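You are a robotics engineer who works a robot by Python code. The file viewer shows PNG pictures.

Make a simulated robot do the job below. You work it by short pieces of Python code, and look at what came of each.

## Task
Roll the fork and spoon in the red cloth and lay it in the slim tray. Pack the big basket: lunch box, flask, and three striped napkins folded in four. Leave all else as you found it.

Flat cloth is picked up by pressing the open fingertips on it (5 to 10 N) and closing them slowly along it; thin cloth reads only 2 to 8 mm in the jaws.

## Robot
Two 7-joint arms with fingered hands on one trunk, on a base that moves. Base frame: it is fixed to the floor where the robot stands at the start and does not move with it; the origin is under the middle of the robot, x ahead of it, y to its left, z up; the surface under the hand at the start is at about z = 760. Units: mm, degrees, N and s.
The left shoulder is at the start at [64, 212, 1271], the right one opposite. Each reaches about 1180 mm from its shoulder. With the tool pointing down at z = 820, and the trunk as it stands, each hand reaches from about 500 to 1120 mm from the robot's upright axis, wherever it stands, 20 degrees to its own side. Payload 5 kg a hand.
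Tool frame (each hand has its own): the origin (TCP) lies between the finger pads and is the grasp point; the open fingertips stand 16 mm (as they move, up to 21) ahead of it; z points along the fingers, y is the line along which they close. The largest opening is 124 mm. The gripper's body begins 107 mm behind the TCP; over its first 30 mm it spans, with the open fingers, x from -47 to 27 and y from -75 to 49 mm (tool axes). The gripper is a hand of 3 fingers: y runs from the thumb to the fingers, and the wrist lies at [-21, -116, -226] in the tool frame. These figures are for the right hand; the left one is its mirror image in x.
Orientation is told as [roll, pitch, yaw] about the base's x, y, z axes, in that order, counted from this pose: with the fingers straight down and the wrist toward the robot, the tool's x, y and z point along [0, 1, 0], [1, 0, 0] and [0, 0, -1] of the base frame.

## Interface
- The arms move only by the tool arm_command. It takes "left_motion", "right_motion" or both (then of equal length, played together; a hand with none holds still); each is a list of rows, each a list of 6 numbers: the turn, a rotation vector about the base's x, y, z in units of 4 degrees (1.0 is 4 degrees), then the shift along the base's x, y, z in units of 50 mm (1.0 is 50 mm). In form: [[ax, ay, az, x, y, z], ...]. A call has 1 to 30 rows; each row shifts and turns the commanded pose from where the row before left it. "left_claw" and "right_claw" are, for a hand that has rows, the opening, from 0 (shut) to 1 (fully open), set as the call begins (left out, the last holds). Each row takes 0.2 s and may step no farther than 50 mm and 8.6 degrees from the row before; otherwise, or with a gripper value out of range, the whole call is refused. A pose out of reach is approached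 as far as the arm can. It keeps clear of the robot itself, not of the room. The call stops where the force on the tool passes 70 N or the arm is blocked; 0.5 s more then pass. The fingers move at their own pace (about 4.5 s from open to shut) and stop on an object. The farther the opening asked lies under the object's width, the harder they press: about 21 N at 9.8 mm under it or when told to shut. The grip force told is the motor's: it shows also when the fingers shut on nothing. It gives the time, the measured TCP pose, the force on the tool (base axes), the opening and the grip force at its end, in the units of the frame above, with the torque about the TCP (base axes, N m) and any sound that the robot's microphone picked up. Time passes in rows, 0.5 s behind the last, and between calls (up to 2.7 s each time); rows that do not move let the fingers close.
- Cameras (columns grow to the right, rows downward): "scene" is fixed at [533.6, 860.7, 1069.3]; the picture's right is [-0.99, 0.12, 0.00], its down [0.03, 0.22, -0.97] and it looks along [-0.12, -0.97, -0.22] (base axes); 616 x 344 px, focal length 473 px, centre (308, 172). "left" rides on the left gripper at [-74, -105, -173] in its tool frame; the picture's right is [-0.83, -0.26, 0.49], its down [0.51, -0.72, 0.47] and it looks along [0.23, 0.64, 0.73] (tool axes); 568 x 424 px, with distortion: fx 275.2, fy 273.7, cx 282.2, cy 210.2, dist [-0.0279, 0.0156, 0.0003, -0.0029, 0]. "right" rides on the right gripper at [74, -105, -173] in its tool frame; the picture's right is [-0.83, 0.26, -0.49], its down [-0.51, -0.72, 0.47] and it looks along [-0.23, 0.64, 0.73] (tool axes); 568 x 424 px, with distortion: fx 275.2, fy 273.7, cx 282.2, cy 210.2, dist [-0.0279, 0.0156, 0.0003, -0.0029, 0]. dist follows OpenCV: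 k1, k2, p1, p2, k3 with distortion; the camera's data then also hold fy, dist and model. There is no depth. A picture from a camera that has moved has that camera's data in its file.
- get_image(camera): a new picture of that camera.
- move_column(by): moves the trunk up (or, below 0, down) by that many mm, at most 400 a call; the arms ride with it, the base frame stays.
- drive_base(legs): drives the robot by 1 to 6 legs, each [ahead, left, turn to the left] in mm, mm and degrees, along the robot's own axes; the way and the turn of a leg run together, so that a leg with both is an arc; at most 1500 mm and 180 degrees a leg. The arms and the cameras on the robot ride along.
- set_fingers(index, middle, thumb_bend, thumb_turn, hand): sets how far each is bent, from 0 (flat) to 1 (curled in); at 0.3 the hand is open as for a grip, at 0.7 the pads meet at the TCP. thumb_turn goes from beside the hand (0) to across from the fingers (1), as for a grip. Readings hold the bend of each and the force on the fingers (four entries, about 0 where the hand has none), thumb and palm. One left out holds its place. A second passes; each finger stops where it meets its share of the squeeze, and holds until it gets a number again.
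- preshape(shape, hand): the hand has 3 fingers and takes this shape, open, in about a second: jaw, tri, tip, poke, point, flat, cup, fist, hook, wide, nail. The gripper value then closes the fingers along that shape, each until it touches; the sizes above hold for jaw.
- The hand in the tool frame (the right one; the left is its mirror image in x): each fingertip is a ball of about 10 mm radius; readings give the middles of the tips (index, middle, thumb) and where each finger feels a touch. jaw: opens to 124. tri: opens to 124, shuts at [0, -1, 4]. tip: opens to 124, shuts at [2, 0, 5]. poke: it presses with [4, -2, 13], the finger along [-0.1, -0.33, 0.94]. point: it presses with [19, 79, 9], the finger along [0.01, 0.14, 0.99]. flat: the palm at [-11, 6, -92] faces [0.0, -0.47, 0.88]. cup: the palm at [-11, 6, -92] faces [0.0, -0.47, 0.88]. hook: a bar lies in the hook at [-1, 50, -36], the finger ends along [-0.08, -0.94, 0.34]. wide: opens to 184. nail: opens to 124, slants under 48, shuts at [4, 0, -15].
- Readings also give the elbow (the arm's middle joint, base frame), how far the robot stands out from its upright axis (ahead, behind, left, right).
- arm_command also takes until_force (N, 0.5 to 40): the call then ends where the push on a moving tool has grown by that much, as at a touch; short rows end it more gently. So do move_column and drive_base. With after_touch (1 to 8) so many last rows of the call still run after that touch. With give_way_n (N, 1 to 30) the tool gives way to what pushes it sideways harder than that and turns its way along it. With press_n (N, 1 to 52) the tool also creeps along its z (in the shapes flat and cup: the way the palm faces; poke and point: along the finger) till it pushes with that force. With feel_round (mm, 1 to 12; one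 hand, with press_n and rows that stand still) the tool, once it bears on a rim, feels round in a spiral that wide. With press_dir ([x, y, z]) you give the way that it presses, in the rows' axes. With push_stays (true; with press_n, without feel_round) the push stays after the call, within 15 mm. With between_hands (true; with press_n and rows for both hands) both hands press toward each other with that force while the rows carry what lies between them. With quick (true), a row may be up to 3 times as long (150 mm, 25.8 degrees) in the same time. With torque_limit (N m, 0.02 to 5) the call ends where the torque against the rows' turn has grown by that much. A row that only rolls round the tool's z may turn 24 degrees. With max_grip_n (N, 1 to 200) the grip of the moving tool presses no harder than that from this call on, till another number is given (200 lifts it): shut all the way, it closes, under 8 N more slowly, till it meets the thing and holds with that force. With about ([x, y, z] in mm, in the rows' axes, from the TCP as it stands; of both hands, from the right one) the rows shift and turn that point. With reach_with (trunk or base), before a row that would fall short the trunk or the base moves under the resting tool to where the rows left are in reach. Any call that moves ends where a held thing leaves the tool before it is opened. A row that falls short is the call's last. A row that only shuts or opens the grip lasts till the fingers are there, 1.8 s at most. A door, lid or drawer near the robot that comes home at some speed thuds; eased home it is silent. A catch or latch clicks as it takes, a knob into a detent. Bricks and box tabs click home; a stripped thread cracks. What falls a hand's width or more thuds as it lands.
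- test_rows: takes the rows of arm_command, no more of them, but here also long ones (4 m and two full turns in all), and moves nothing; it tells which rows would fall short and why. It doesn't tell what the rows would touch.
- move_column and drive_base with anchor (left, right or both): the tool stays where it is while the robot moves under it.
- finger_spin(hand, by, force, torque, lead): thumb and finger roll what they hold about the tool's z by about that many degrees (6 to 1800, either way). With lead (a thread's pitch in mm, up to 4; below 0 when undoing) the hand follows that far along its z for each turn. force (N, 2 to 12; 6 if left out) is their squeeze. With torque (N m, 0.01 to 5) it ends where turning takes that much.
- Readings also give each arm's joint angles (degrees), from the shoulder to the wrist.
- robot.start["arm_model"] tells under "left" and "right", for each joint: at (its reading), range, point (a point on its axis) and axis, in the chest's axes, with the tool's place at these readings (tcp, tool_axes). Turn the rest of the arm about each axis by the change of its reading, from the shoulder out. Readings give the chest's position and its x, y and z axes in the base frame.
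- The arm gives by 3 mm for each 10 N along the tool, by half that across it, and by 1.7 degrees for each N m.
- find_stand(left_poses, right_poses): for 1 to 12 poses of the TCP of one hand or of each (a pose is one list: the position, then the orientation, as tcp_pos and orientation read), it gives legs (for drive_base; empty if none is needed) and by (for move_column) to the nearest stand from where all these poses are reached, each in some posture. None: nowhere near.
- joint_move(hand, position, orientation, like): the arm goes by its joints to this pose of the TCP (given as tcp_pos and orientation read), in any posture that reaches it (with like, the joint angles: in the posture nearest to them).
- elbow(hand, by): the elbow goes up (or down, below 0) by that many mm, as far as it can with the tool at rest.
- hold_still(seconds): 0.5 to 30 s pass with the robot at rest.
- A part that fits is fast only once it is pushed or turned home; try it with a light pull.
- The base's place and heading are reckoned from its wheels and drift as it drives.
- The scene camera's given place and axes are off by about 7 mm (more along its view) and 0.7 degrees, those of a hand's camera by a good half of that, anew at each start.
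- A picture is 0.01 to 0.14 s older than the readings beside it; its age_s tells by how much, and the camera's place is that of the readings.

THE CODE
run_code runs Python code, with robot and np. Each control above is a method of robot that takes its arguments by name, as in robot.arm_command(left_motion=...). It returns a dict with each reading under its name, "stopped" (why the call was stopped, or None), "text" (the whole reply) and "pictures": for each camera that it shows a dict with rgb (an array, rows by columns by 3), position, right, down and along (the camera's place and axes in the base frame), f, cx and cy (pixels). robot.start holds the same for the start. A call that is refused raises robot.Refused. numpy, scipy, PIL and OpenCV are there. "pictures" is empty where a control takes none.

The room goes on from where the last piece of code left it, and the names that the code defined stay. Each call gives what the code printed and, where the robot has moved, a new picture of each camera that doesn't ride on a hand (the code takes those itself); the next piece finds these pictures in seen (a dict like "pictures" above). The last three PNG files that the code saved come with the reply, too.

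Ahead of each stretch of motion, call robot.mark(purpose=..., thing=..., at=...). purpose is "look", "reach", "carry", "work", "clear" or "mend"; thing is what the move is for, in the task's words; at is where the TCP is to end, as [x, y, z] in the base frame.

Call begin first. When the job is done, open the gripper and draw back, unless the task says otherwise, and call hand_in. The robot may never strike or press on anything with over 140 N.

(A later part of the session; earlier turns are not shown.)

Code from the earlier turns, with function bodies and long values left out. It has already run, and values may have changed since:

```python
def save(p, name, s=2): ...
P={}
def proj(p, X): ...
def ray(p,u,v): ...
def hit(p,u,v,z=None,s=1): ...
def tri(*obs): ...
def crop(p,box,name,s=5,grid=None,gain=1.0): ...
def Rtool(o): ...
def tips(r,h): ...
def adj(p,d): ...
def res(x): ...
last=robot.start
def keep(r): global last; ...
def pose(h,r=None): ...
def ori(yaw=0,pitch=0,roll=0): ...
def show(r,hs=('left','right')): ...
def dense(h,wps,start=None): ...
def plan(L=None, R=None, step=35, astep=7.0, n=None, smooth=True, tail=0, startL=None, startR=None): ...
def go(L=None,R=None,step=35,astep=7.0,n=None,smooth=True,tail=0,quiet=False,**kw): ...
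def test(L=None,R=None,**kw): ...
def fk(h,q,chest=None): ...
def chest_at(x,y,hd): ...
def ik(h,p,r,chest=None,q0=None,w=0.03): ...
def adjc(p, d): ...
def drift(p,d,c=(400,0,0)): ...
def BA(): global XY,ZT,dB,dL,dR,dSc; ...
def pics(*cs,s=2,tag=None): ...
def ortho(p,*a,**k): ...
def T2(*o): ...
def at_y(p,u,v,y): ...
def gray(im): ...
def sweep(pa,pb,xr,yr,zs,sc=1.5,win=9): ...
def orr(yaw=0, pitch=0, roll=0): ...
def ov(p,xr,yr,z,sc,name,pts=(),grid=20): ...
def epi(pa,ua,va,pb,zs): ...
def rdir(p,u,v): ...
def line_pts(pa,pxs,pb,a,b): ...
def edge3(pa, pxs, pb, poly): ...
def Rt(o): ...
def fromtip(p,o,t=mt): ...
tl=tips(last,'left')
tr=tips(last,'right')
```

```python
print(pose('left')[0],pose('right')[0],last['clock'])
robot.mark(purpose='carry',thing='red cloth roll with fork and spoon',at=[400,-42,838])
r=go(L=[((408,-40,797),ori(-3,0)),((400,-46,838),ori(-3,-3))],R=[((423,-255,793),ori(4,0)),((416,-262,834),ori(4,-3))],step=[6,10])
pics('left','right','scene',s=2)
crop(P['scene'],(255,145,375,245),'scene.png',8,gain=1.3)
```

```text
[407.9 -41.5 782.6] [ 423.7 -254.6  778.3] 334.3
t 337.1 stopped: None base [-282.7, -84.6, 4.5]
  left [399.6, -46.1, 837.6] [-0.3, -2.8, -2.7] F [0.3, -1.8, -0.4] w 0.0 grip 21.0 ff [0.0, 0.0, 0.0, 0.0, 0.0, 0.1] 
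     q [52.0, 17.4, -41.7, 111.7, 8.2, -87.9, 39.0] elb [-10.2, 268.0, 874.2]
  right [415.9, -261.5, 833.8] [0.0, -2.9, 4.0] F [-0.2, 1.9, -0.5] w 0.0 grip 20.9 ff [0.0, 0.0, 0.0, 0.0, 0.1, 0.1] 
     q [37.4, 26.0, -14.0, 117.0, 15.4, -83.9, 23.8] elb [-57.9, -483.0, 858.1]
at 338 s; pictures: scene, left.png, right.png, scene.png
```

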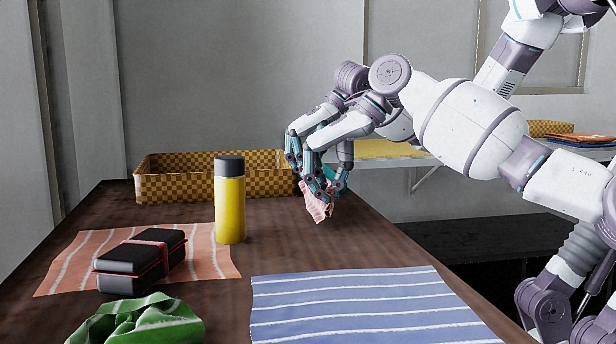

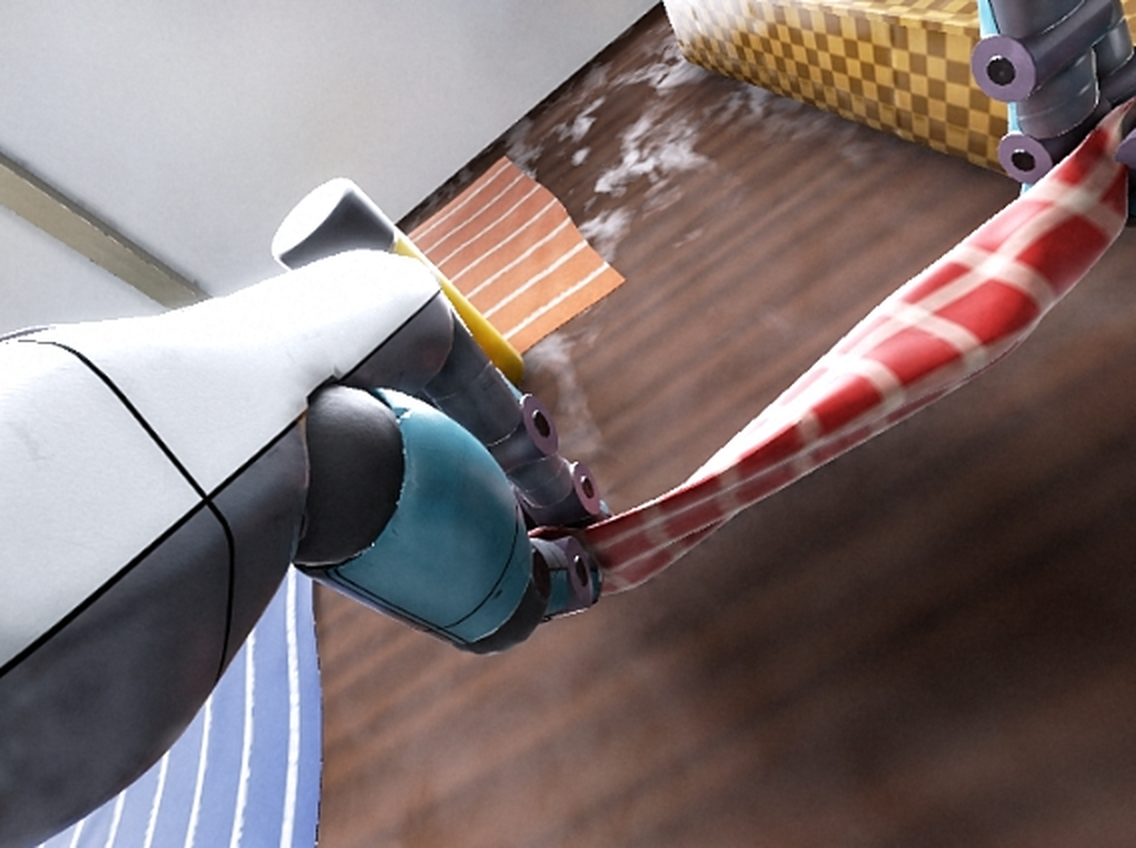

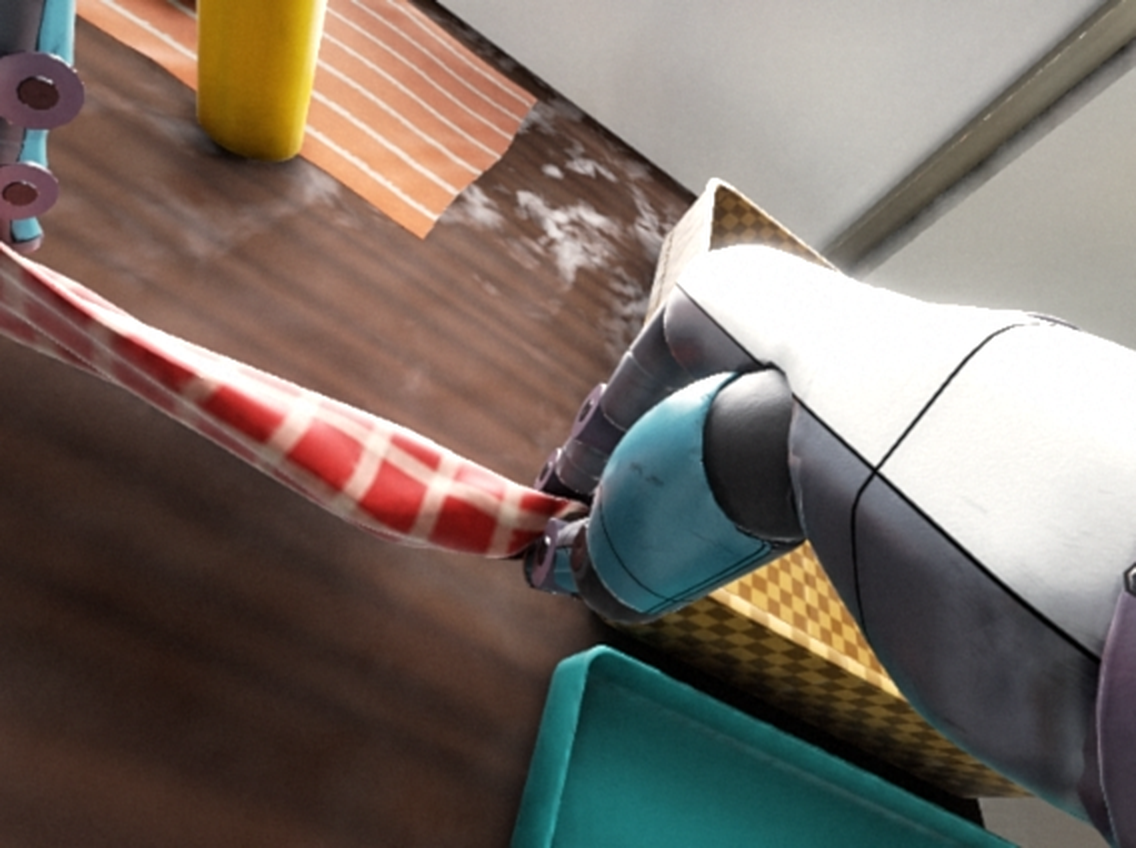

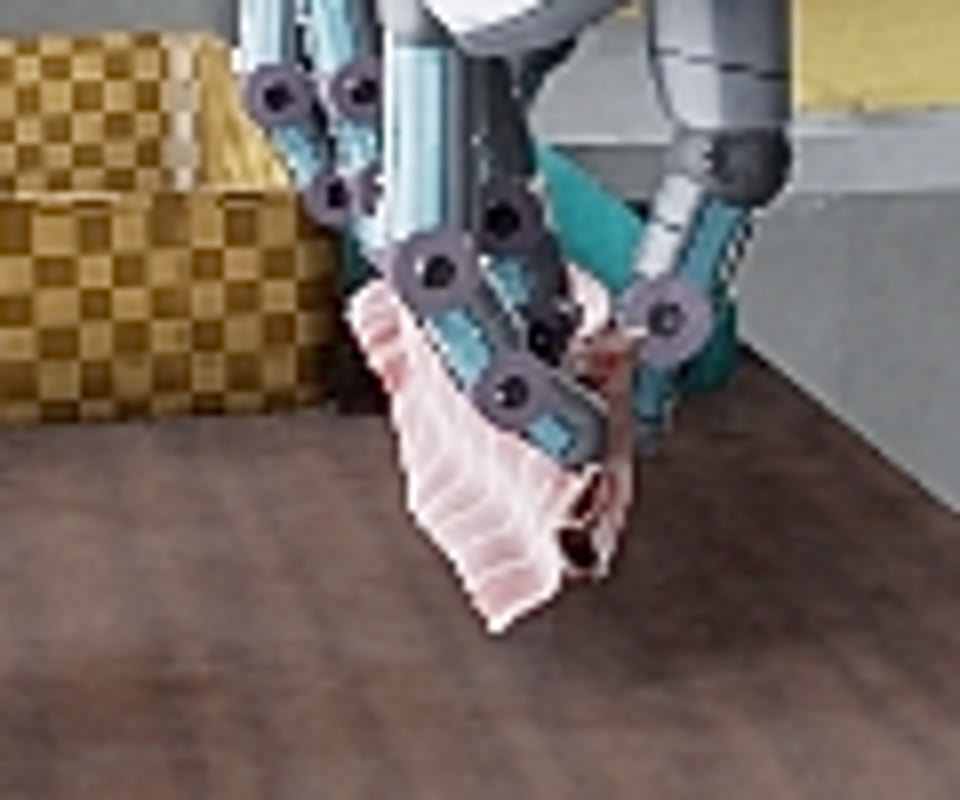

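```python
o,d=ray(P['scene'],316.9,223.8); print('tail',o+d*(-15-o[1])/d[1])
o,d=ray(P['scene'],255+590/8,145+580/8); print('core bottom',o+d*(-15-o[1])/d[1])
for u,v in [(603,645),(562,660),(512,845),(800,740),(1000,838)]:
    print((u,v),hit(P['right'],u,v,790,2).round(1))
for u,v in [(690,595),(800,643),(895,690)]:
    print('basket',hit(P['right'],u,v,840,2).round(1))
```

```text
tail [423.83669359 -15.         782.08925621]
core bottom [400.46490794 -15.         794.021075  ]
(603, 645) [ 404.9 -312.5  790. ]
(562, 660) [ 389.6 -295.8  790. ]
(512, 845) [ 324.9 -299.   790. ]
(800, 740) [ 414.9 -433.1  790. ]
(1000, 838) [ 427.9 -589.3  790. ]
basket [ 416.9 -317.6  840. ]
basket [ 426.9 -377.9  840. ]
basket [ 434.3 -438.7  840. ]
at 338 s; pictures: none, as the robot has not moved
```

```python
robot.mark(purpose='carry',thing='red cloth roll to the slim tray',at=[330,-347,858])
r=go(L=[((372,-85,862),ori(-3,-6)),((335,-200,866),ori(-3,-10)),((328,-347,858),ori(-3,-10))],
     R=[((389,-300.5,858),ori(4,-6)),((353,-415.5,862),ori(4,-10)),((346,-562,854),ori(4,-10))],step=[16,24,20])
pics('left','right','scene',s=2)
crop(P['scene'],(255,125,375,225),'scene.png',8,gain=1.3)
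```

```text
t 341.7 stopped: None base [-282.7, -84.6, 4.5]
  left [328.6, -347.1, 857.2] [0.4, -10.0, -3.2] F [0.2, -0.8, 0.0] w 0.0 grip 20.7 ff [0.0, 0.0, 0.1, 0.1, 0.1, 0.0] 
     q [63.3, -4.2, -70.3, 99.9, -6.9, -96.1, 63.2] elb [73.0, 86.0, 910.8]
  right [345.9, -561.9, 854.1] [0.0, -10.0, 4.0] F [-0.4, 1.0, -0.6] w 0.0 grip 21.2 ff [0.0, 0.1, 0.0, 0.0, 0.0, 0.1] 
     q [9.4, 44.6, 20.7, 116.6, 44.8, -61.1, 6.4] elb [-230.9, -640.0, 943.1]
at 343 s; pictures: scene, left.png, right.png, scene.png
```

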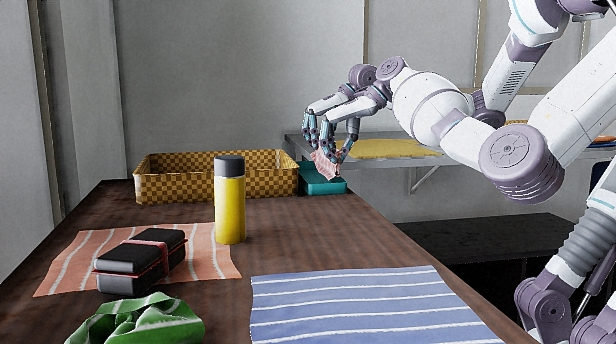

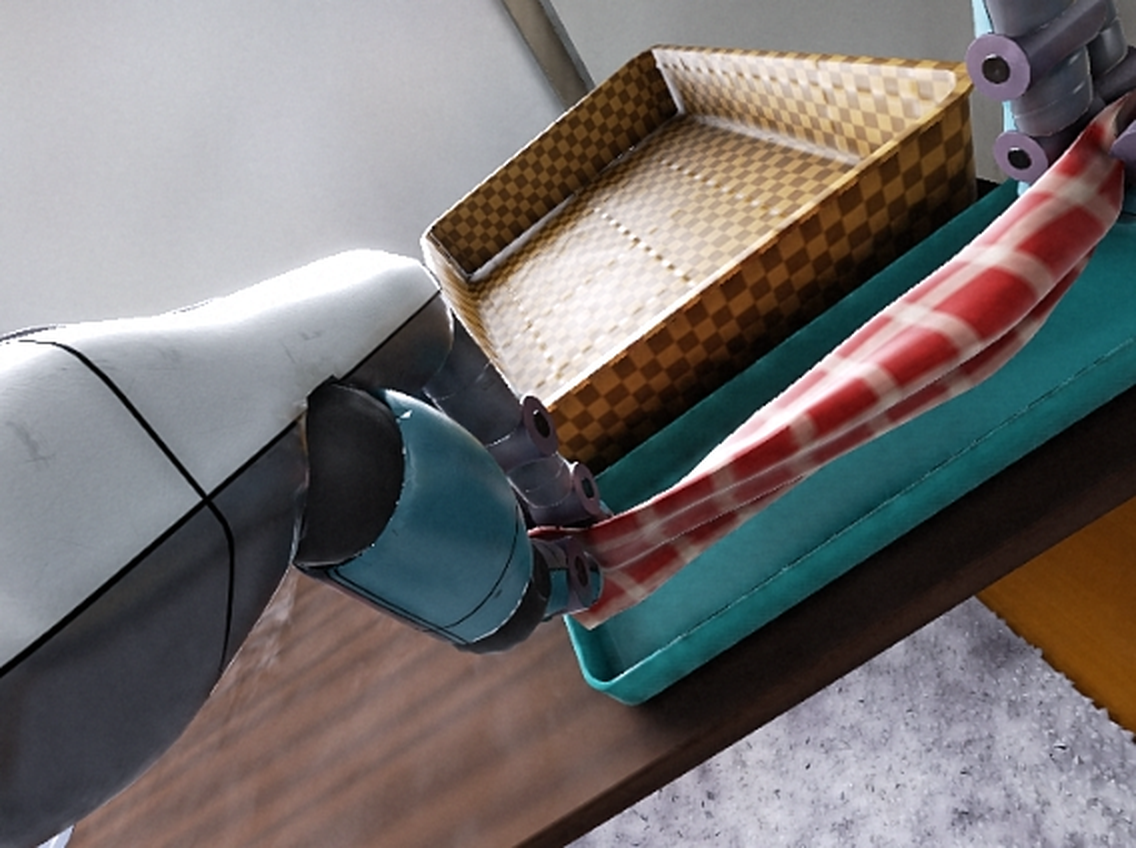

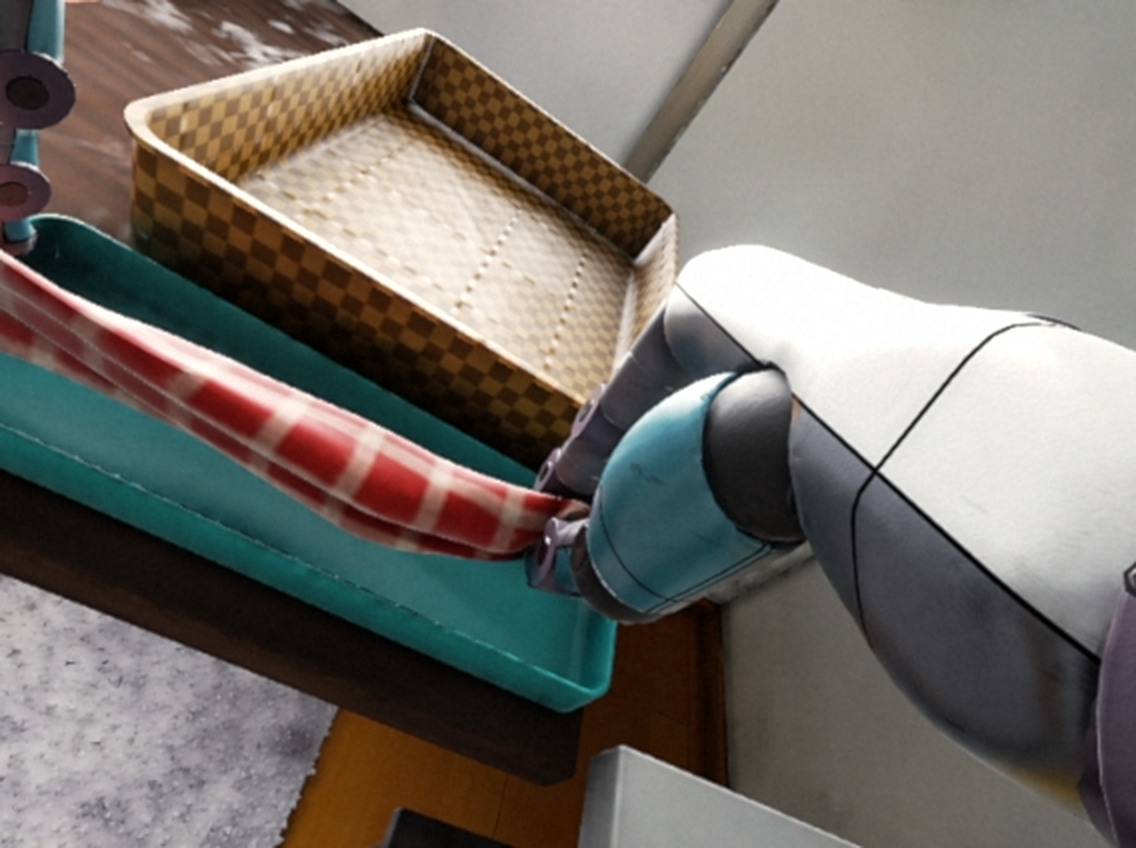

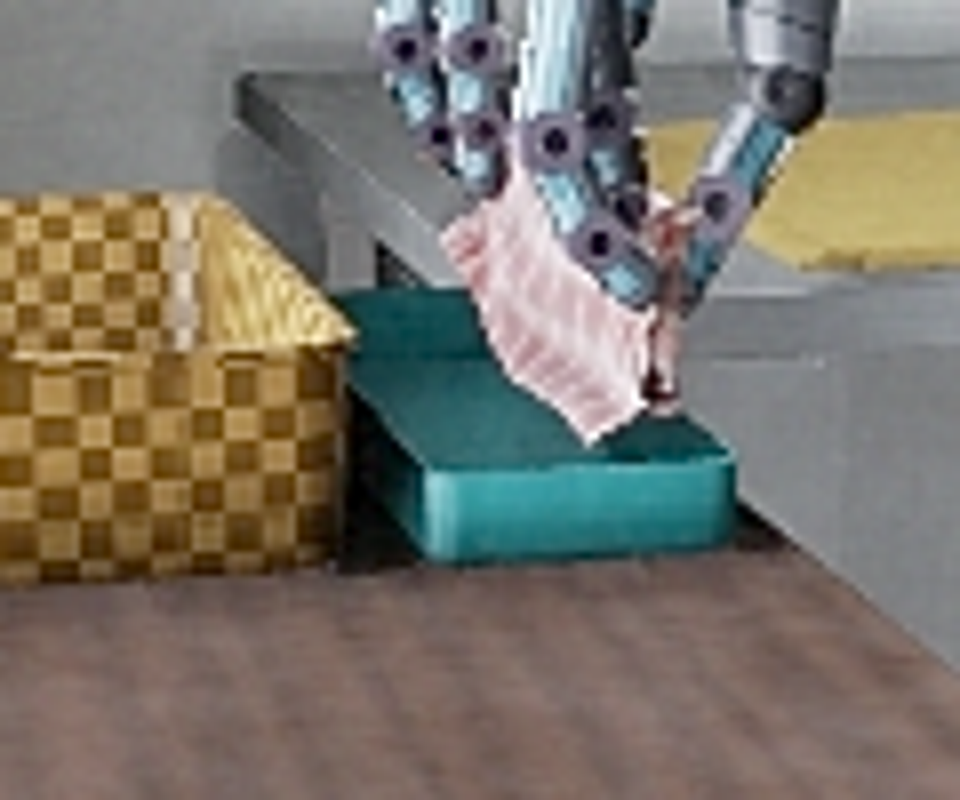

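```python
PB={k:P[k] for k in ('left','right','scene')}
L_,R_,S_=P['left'],P['right'],P['scene']
print('basket FL',tri((L_,424/2,236/2),(R_,425/2,30/2)))
print('basket FR',tri((L_,655/2,45/2),(R_,676/2,212/2)))
for nm,p,u,v,z in [('bNL',R_,127,108,838),('bNR',L_,972,68,838),('floorFL',R_,408,103,766),('floorFR',R_,634,262,766),('floorFL',L_,468,280,766),('floorFR',L_,683,113,766)]:
    print(nm,hit(p,u,v,z,2).round(1))
ov(L_,(280,460),(-620,-280),792,3,'a.png',list(tips(last,'left'))+list(tips(last,'right')))
ov(R_,(280,460),(-620,-280),792,3,'b.png',list(tips(last,'left'))+list(tips(last,'right')))
for u,v in [(425,470),(735,462),(430,562),(735,545),(590,443),(665,415),(443,240)]:
    o,d=ray(S_,255+u/8-.5,125+v/8-.5); 
    print((u,v),(o+d*(-312-o[1])/d[1]).round(1),(o+d*(-585-o[1])/d[1]).round(1))
```

```text
basket FL (array([ 786.43981413, -282.71274848,  847.37198232]), [0.9766226187549067, 0.9766226187550894])
basket FR (array([ 790.96879819, -574.03813184,  853.97812299]), [0.5316953031489429, 0.5316953031489526])
bNL [ 435.  -306.3  838. ]
bNR [ 462.4 -618.2  838. ]
floorFL [ 821.  -279.2  766. ]
floorFR [ 843.1 -578.3  766. ]
floorFL [ 828.  -277.7  766. ]
floorFR [ 840.1 -584.8  766. ]
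(425, 470) [ 405.8 -312.   793.1] [ 372.4 -585.   727.7]
(735, 462) [ 304.6 -312.   792.7] [ 247.7 -585.   727.3]
(430, 562) [ 404.2 -312.   762.5] [ 370.5 -585.   690.1]
(735, 545) [ 304.2 -312.   764.9] [ 247.2 -585.   693. ]
(590, 443) [ 352.2 -312.   800.4] [ 306.4 -585.   736.8]
(665, 415) [ 327.8 -312.   808.9] [ 276.3 -585.   747.3]
(443, 240) [ 399.9 -312.   867.7] [ 365.3 -585.   819.8]
at 343 s; pictures: a.png, b.png
```

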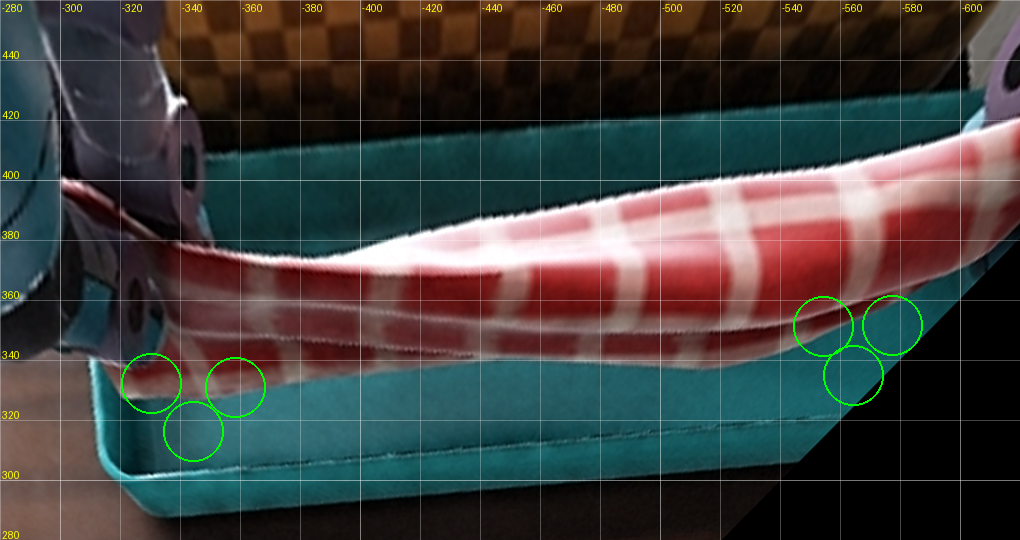

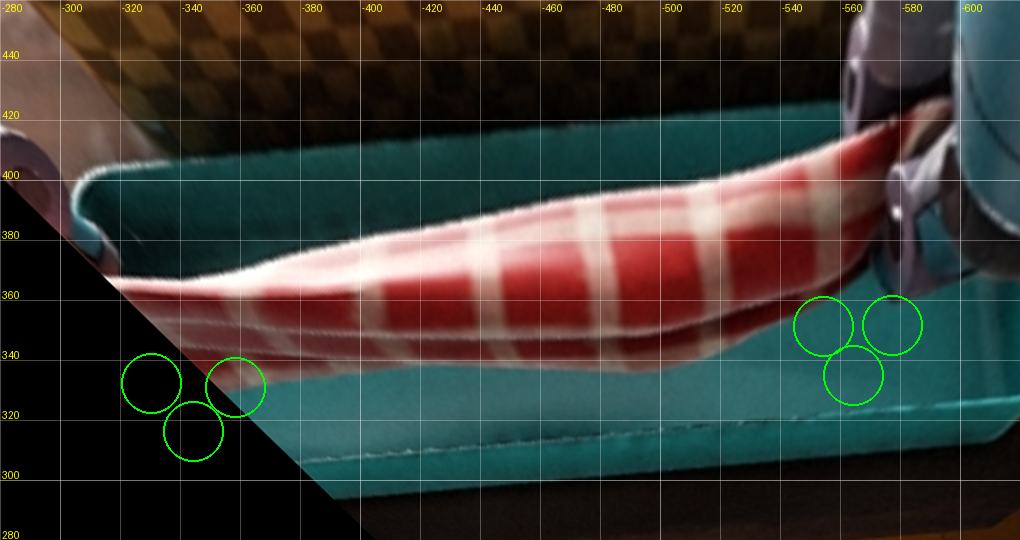

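```python
ov(R_,(280,460),(-680,-480),792,5,'b.png',list(tips(last,'right')))
for u,v in [(603,692),(610,660),(614,625)]: print(hit(R_,u,v,792,2).round(1))
for nm,p,u,v in [('bNL',R_,127,108),('bNR',L_,972,68),('FL',R_,425,30),('FR',L_,655,45),('near',R_,400,297),('near',L_,700,291)]:
    print(nm,[hit(p,u,v,z,2).round(0) for z in (838,845,850)])
crop(S_,(125,140,355,210),'c.png',5,grid=10)
```

```text
[ 330.6 -627.8  792. ]
[ 346.8 -628.4  792. ]
[ 365.2 -626.9  792. ]
bNL [array([ 435., -306.,  838.]), array([ 426., -314.,  845.]), array([ 419., -320.,  850.])]
bNR [array([ 462., -618.,  838.]), array([ 451., -610.,  845.]), array([ 443., -604.,  850.])]
FL [array([ 816., -271.,  838.]), array([ 791., -281.,  845.]), array([ 773., -288.,  850.])]
FR [array([ 851., -590.,  838.]), array([ 824., -583.,  845.]), array([ 804., -578.,  850.])]
near [array([ 431., -450.,  838.]), array([ 422., -452.,  845.]), array([ 416., -453.,  850.])]
near [array([ 436., -450.,  838.]), array([ 426., -449.,  845.]), array([ 419., -448.,  850.])]
at 343 s; pictures: b.png, c.png
```

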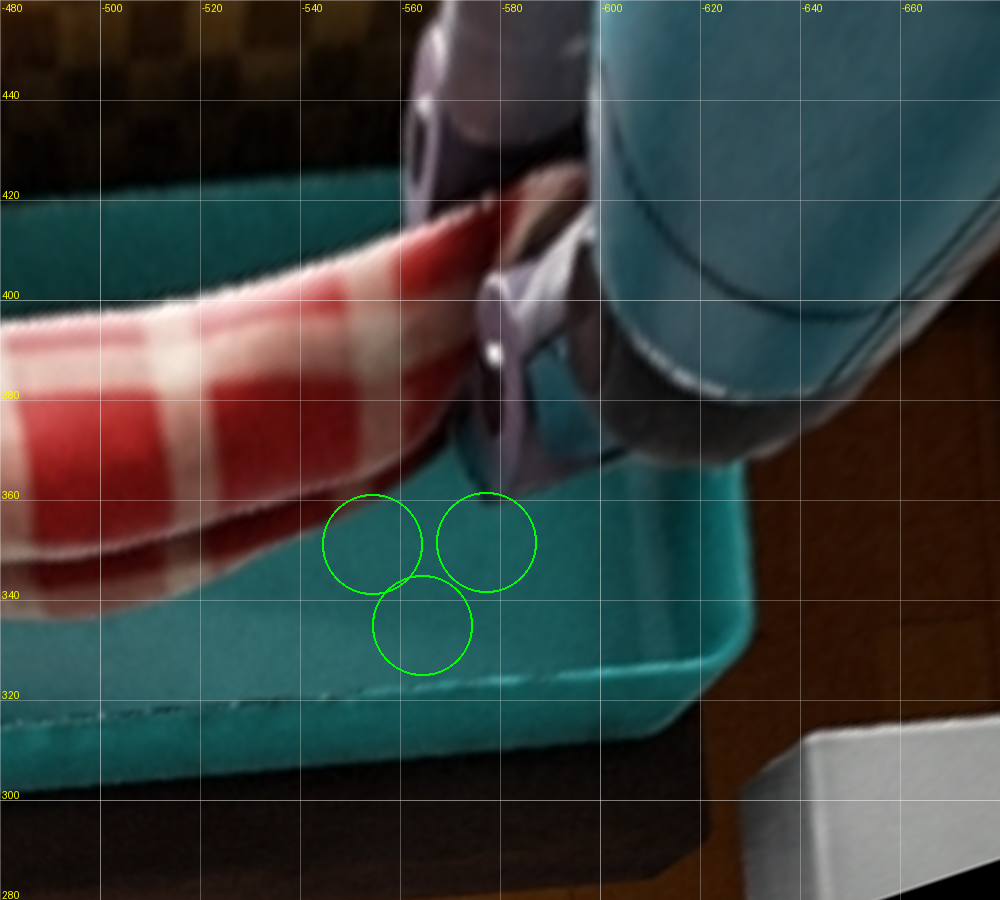

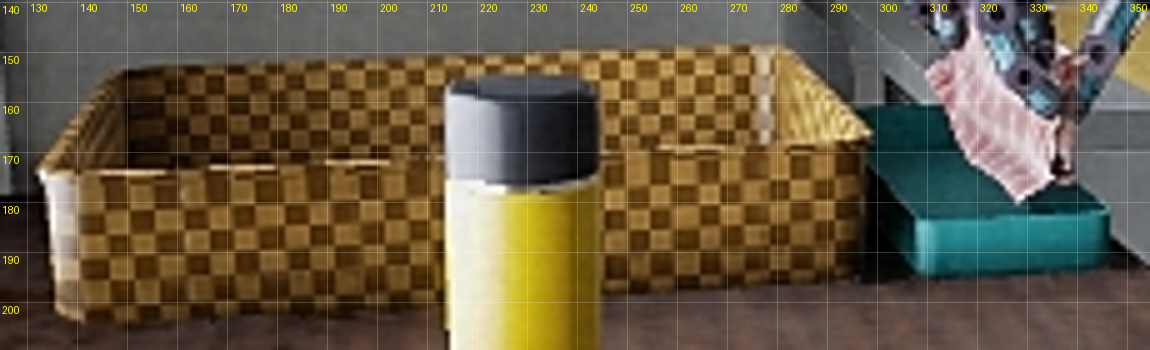

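```python
robot.mark(purpose='carry',thing='red cloth roll into the slim tray',at=[363,-353,796])
r=go(L=[((319,-356,836),ori(-3,-10)),((321,-356,821),ori(-3,-10)),((349,-354,812),ori(-3,-8)),((363,-353,796),ori(-3,-6))],
     R=[((338,-571,831),ori(4,-10)),((340,-571,815),ori(4,-10)),((368,-568.5,805),ori(4,-8)),((382,-567,790),ori(4,-6))],step=[12,8,9,7])
pics('left','right','scene',s=2)
crop(P['scene'],(285,135,365,205),'scene.png',12,gain=1.3)
```

```text
t 345.3 stopped: None base [-282.6, -84.6, 4.5]
  left [362.8, -352.4, 795.9] [-0.1, -6.3, -3.0] F [0.1, -1.0, 0.6] w 0.0 grip 21.1 ff [0.0, 0.1, 0.0, 0.1, 0.0, 0.0] 
     q [74.8, -1.8, -81.9, 90.3, 7.8, -87.9, 76.7] elb [135.2, 108.9, 972.0]
  right [382.0, -567.7, 790.3] [-0.1, -6.2, 3.9] F [-0.4, 1.3, -0.4] w 0.0 grip 21.3 ff [0.0, 0.0, 0.0, 0.0, 0.0, 0.1] 
     q [16.2, 44.0, 12.4, 106.7, 42.9, -59.4, 4.2] elb [-191.9, -630.0, 931.0]
at 346 s; pictures: scene, left.png, right.png, scene.png
```

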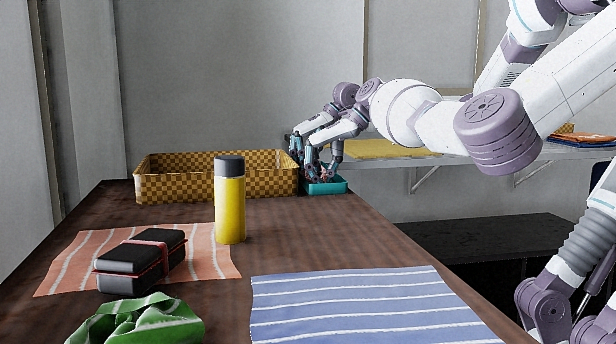

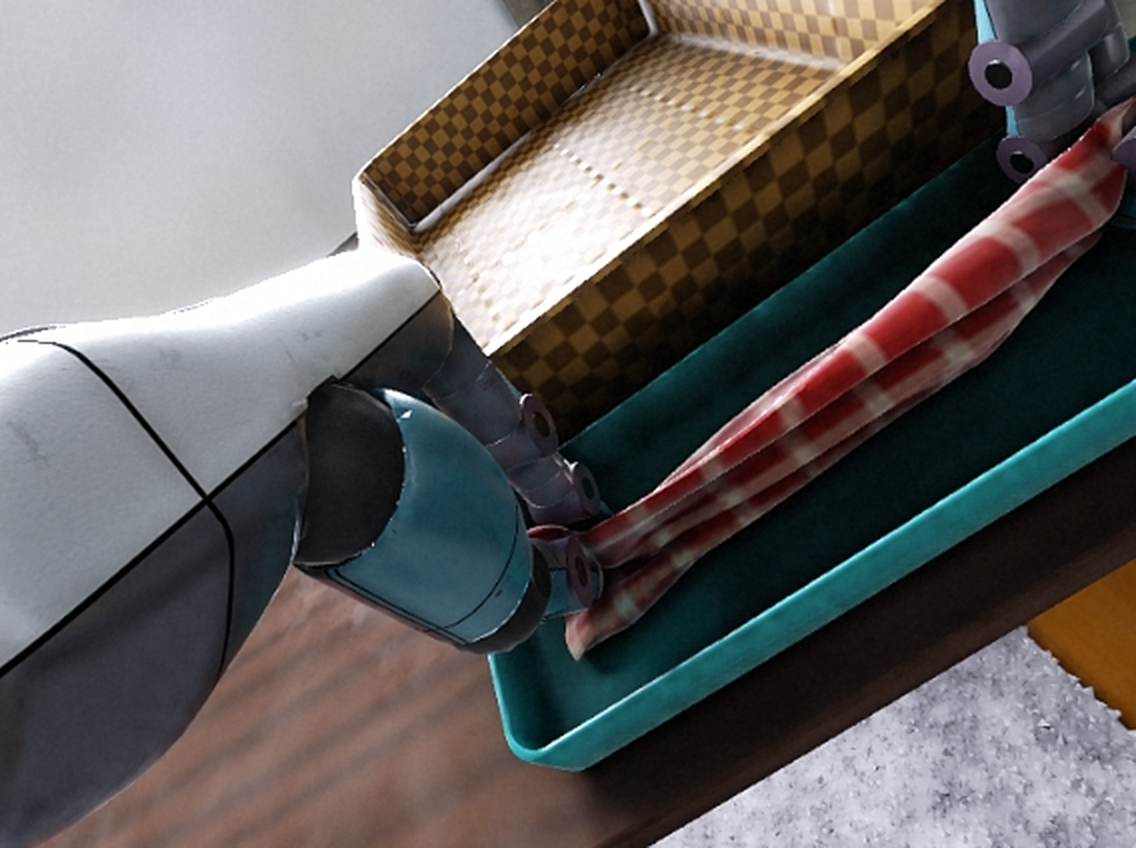

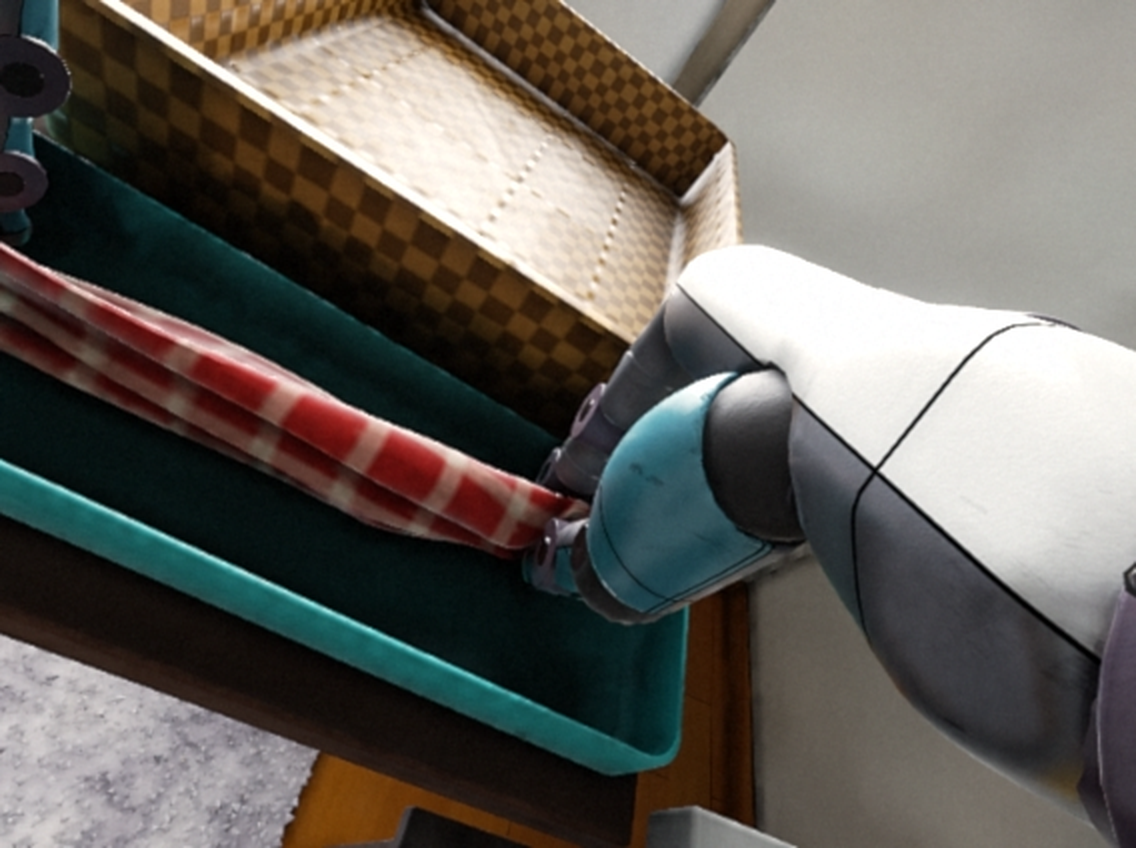

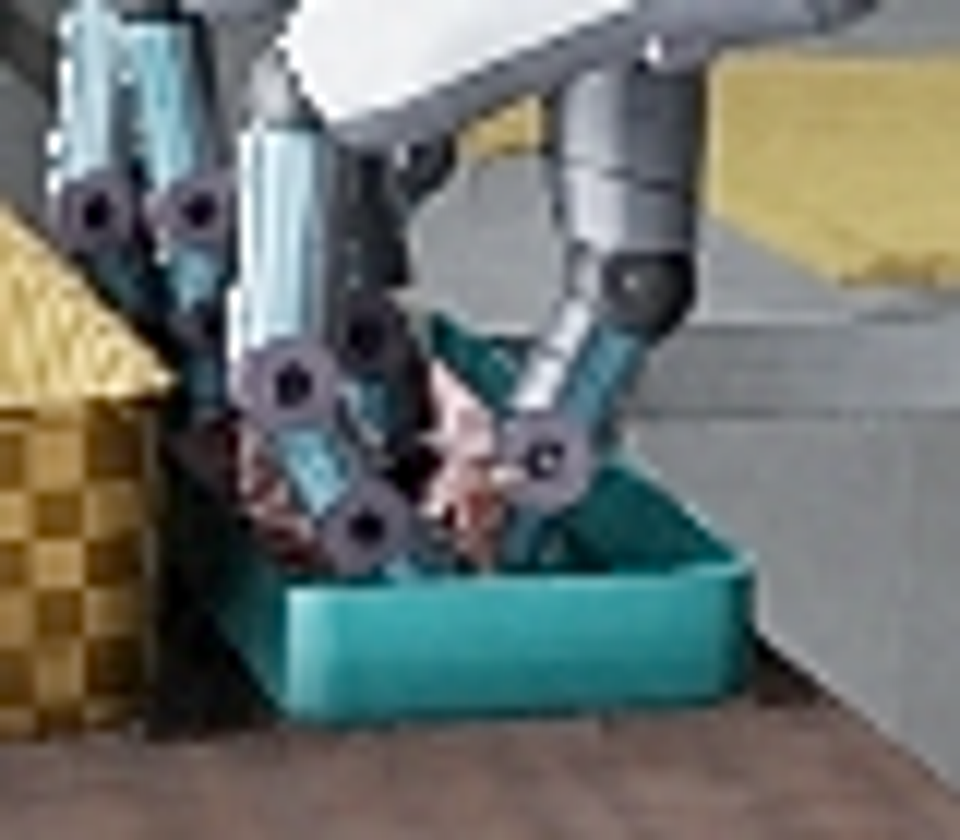

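```python
def bright(p,g=1.6):
    q=dict(p); q['rgb']=(255*(p['rgb']/255.)**(1/g)).astype(np.uint8); return q
pts=list(tips(last,'left'))+list(tips(last,'right'))
ov(bright(P['left']),(290,450),(-630,-290),772,3.4,'a.png',pts)
ov(bright(P['right']),(290,450),(-630,-290),772,3.4,'b.png',pts)
crop(P['left'],(250,180,480,360),'c.png',5,gain=1.7)
```

```text
at 346 s; pictures: a.png, b.png, c.png
```

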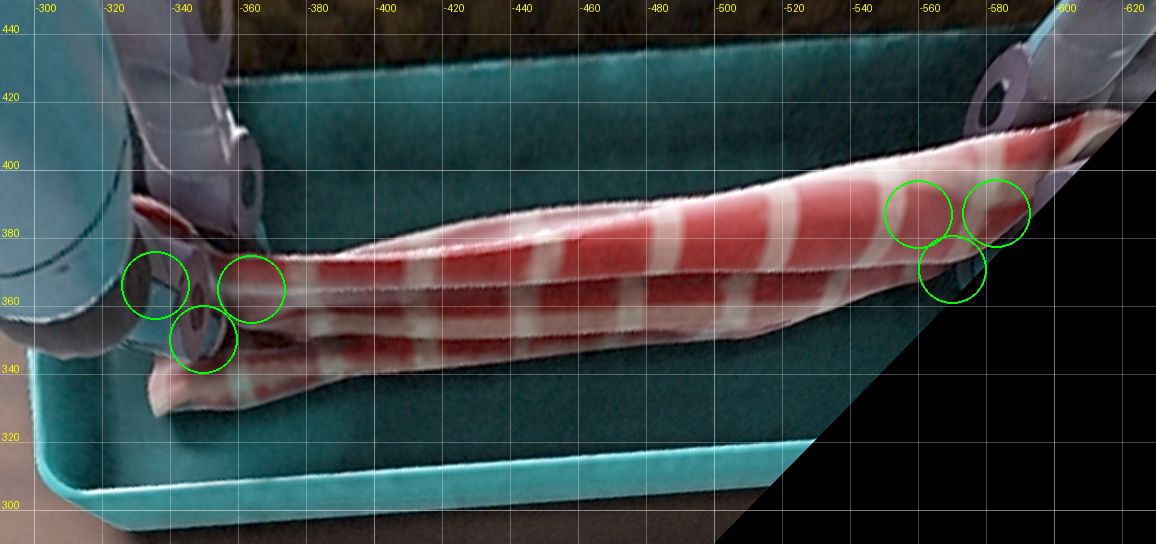

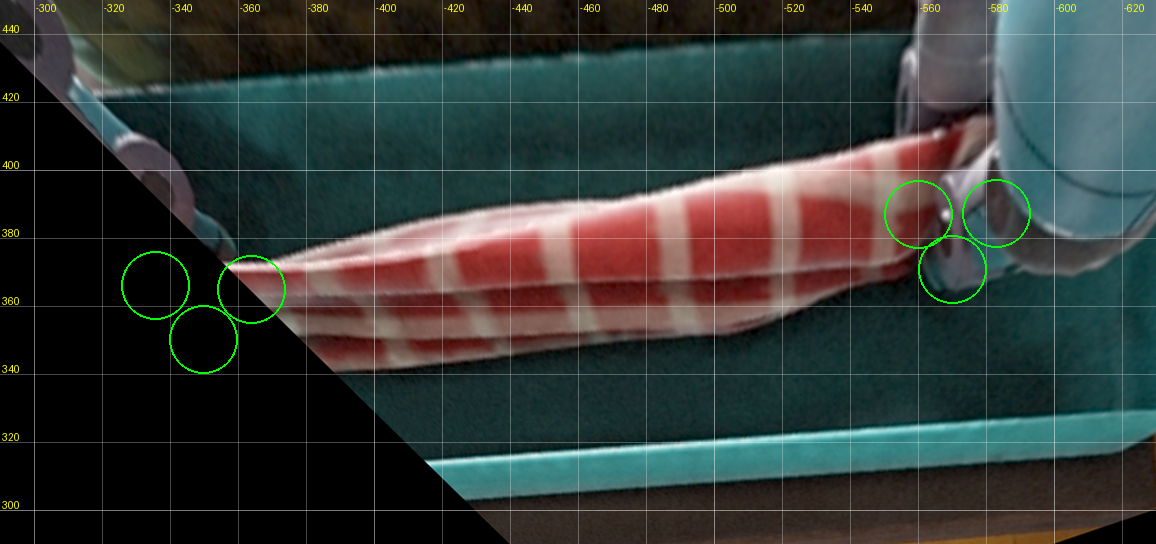

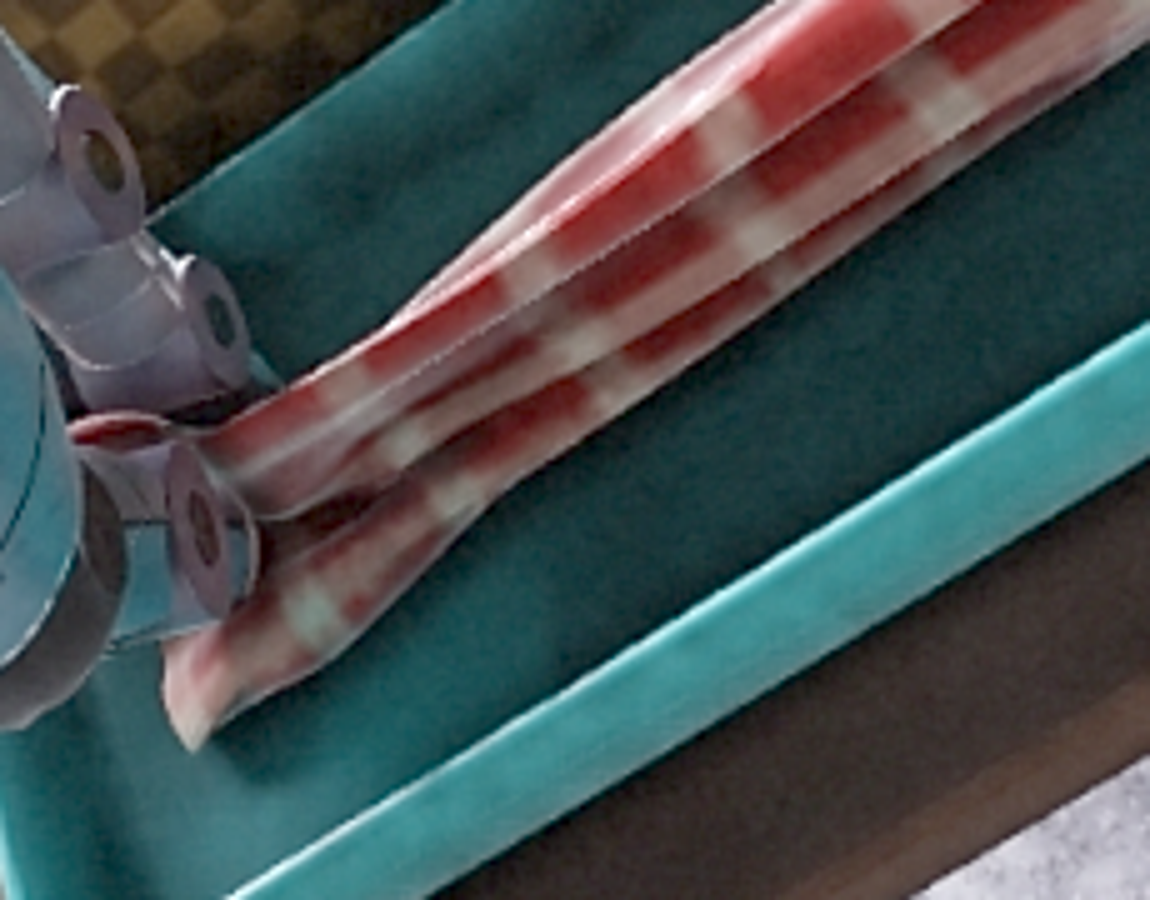

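```python
r=go(L=[((371,-353,793),ori(-3,-14))],R=[((390,-565,787.5),ori(4,-14))],n=3,quiet=True)
robot.mark(purpose='clear',thing='red cloth roll in the slim tray',at=[358,-350,870])
r=go(L=[((367,-353,797),ori(-3,-14))],R=[((386,-565,791.5),ori(4,-14))],n=6,left_claw=0.22,right_claw=0.22)
r=go(L=[((364,-353,822),ori(-3,-14)),((352,-345,880),ori(-3,-12))],R=[((383,-565,817),ori(4,-14)),((371,-562,876),ori(4,-12))],step=[8,20])
pics('left','right','scene',s=2)
crop(P['scene'],(285,135,365,205),'scene.png',12,gain=1.3)
```

```text
t 348.3 stopped: None base [-282.7, -84.6, 4.5]
  left [367.3, -352.9, 797.1] [0.1, -14.1, -3.1] F [0.1, 0.0, 0.0] w 28.6 grip 0.0 ff [0.0, 0.1, 0.0, 0.0, 0.0, 0.0] 
     q [74.3, -1.2, -84.9, 91.6, -0.5, -87.0, 80.0] elb [130.1, 114.0, 966.9]
  right [386.5, -564.5, 791.3] [0.1, -14.0, 4.1] F [0.0, 0.4, -0.5] w 28.1 grip 0.0 ff [0.0, 0.1, 0.0, 0.1, 0.1, 0.1] 
     q [13.0, 41.0, 15.0, 107.9, 42.0, -50.9, 1.8] elb [-215.9, -615.0, 916.9]
t 350.2 stopped: None base [-282.7, -84.6, 4.5]
  left [352.2, -344.0, 879.5] [0.0, -12.4, -3.1] F [0.0, -0.2, -0.1] w 28.6 grip 0.0 ff [0.0, 0.0, 0.0, 0.0, 0.0, 0.1] 
     q [77.8, -0.7, -80.8, 99.4, 5.1, -95.2, 76.7] elb [150.0, 119.0, 992.9]
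  right [370.2, -561.7, 876.0] [0.0, -11.8, 3.9] F [0.0, 0.4, -0.4] w 27.8 grip 0.1 ff [0.0, 0.0, 0.1, 0.0, 0.1, 0.0] 
     q [13.0, 45.7, 19.3, 115.3, 44.9, -61.1, 7.1] elb [-209.0, -644.0, 946.1]
at 350 s; pictures: scene, left.png, right.png, scene.png
```

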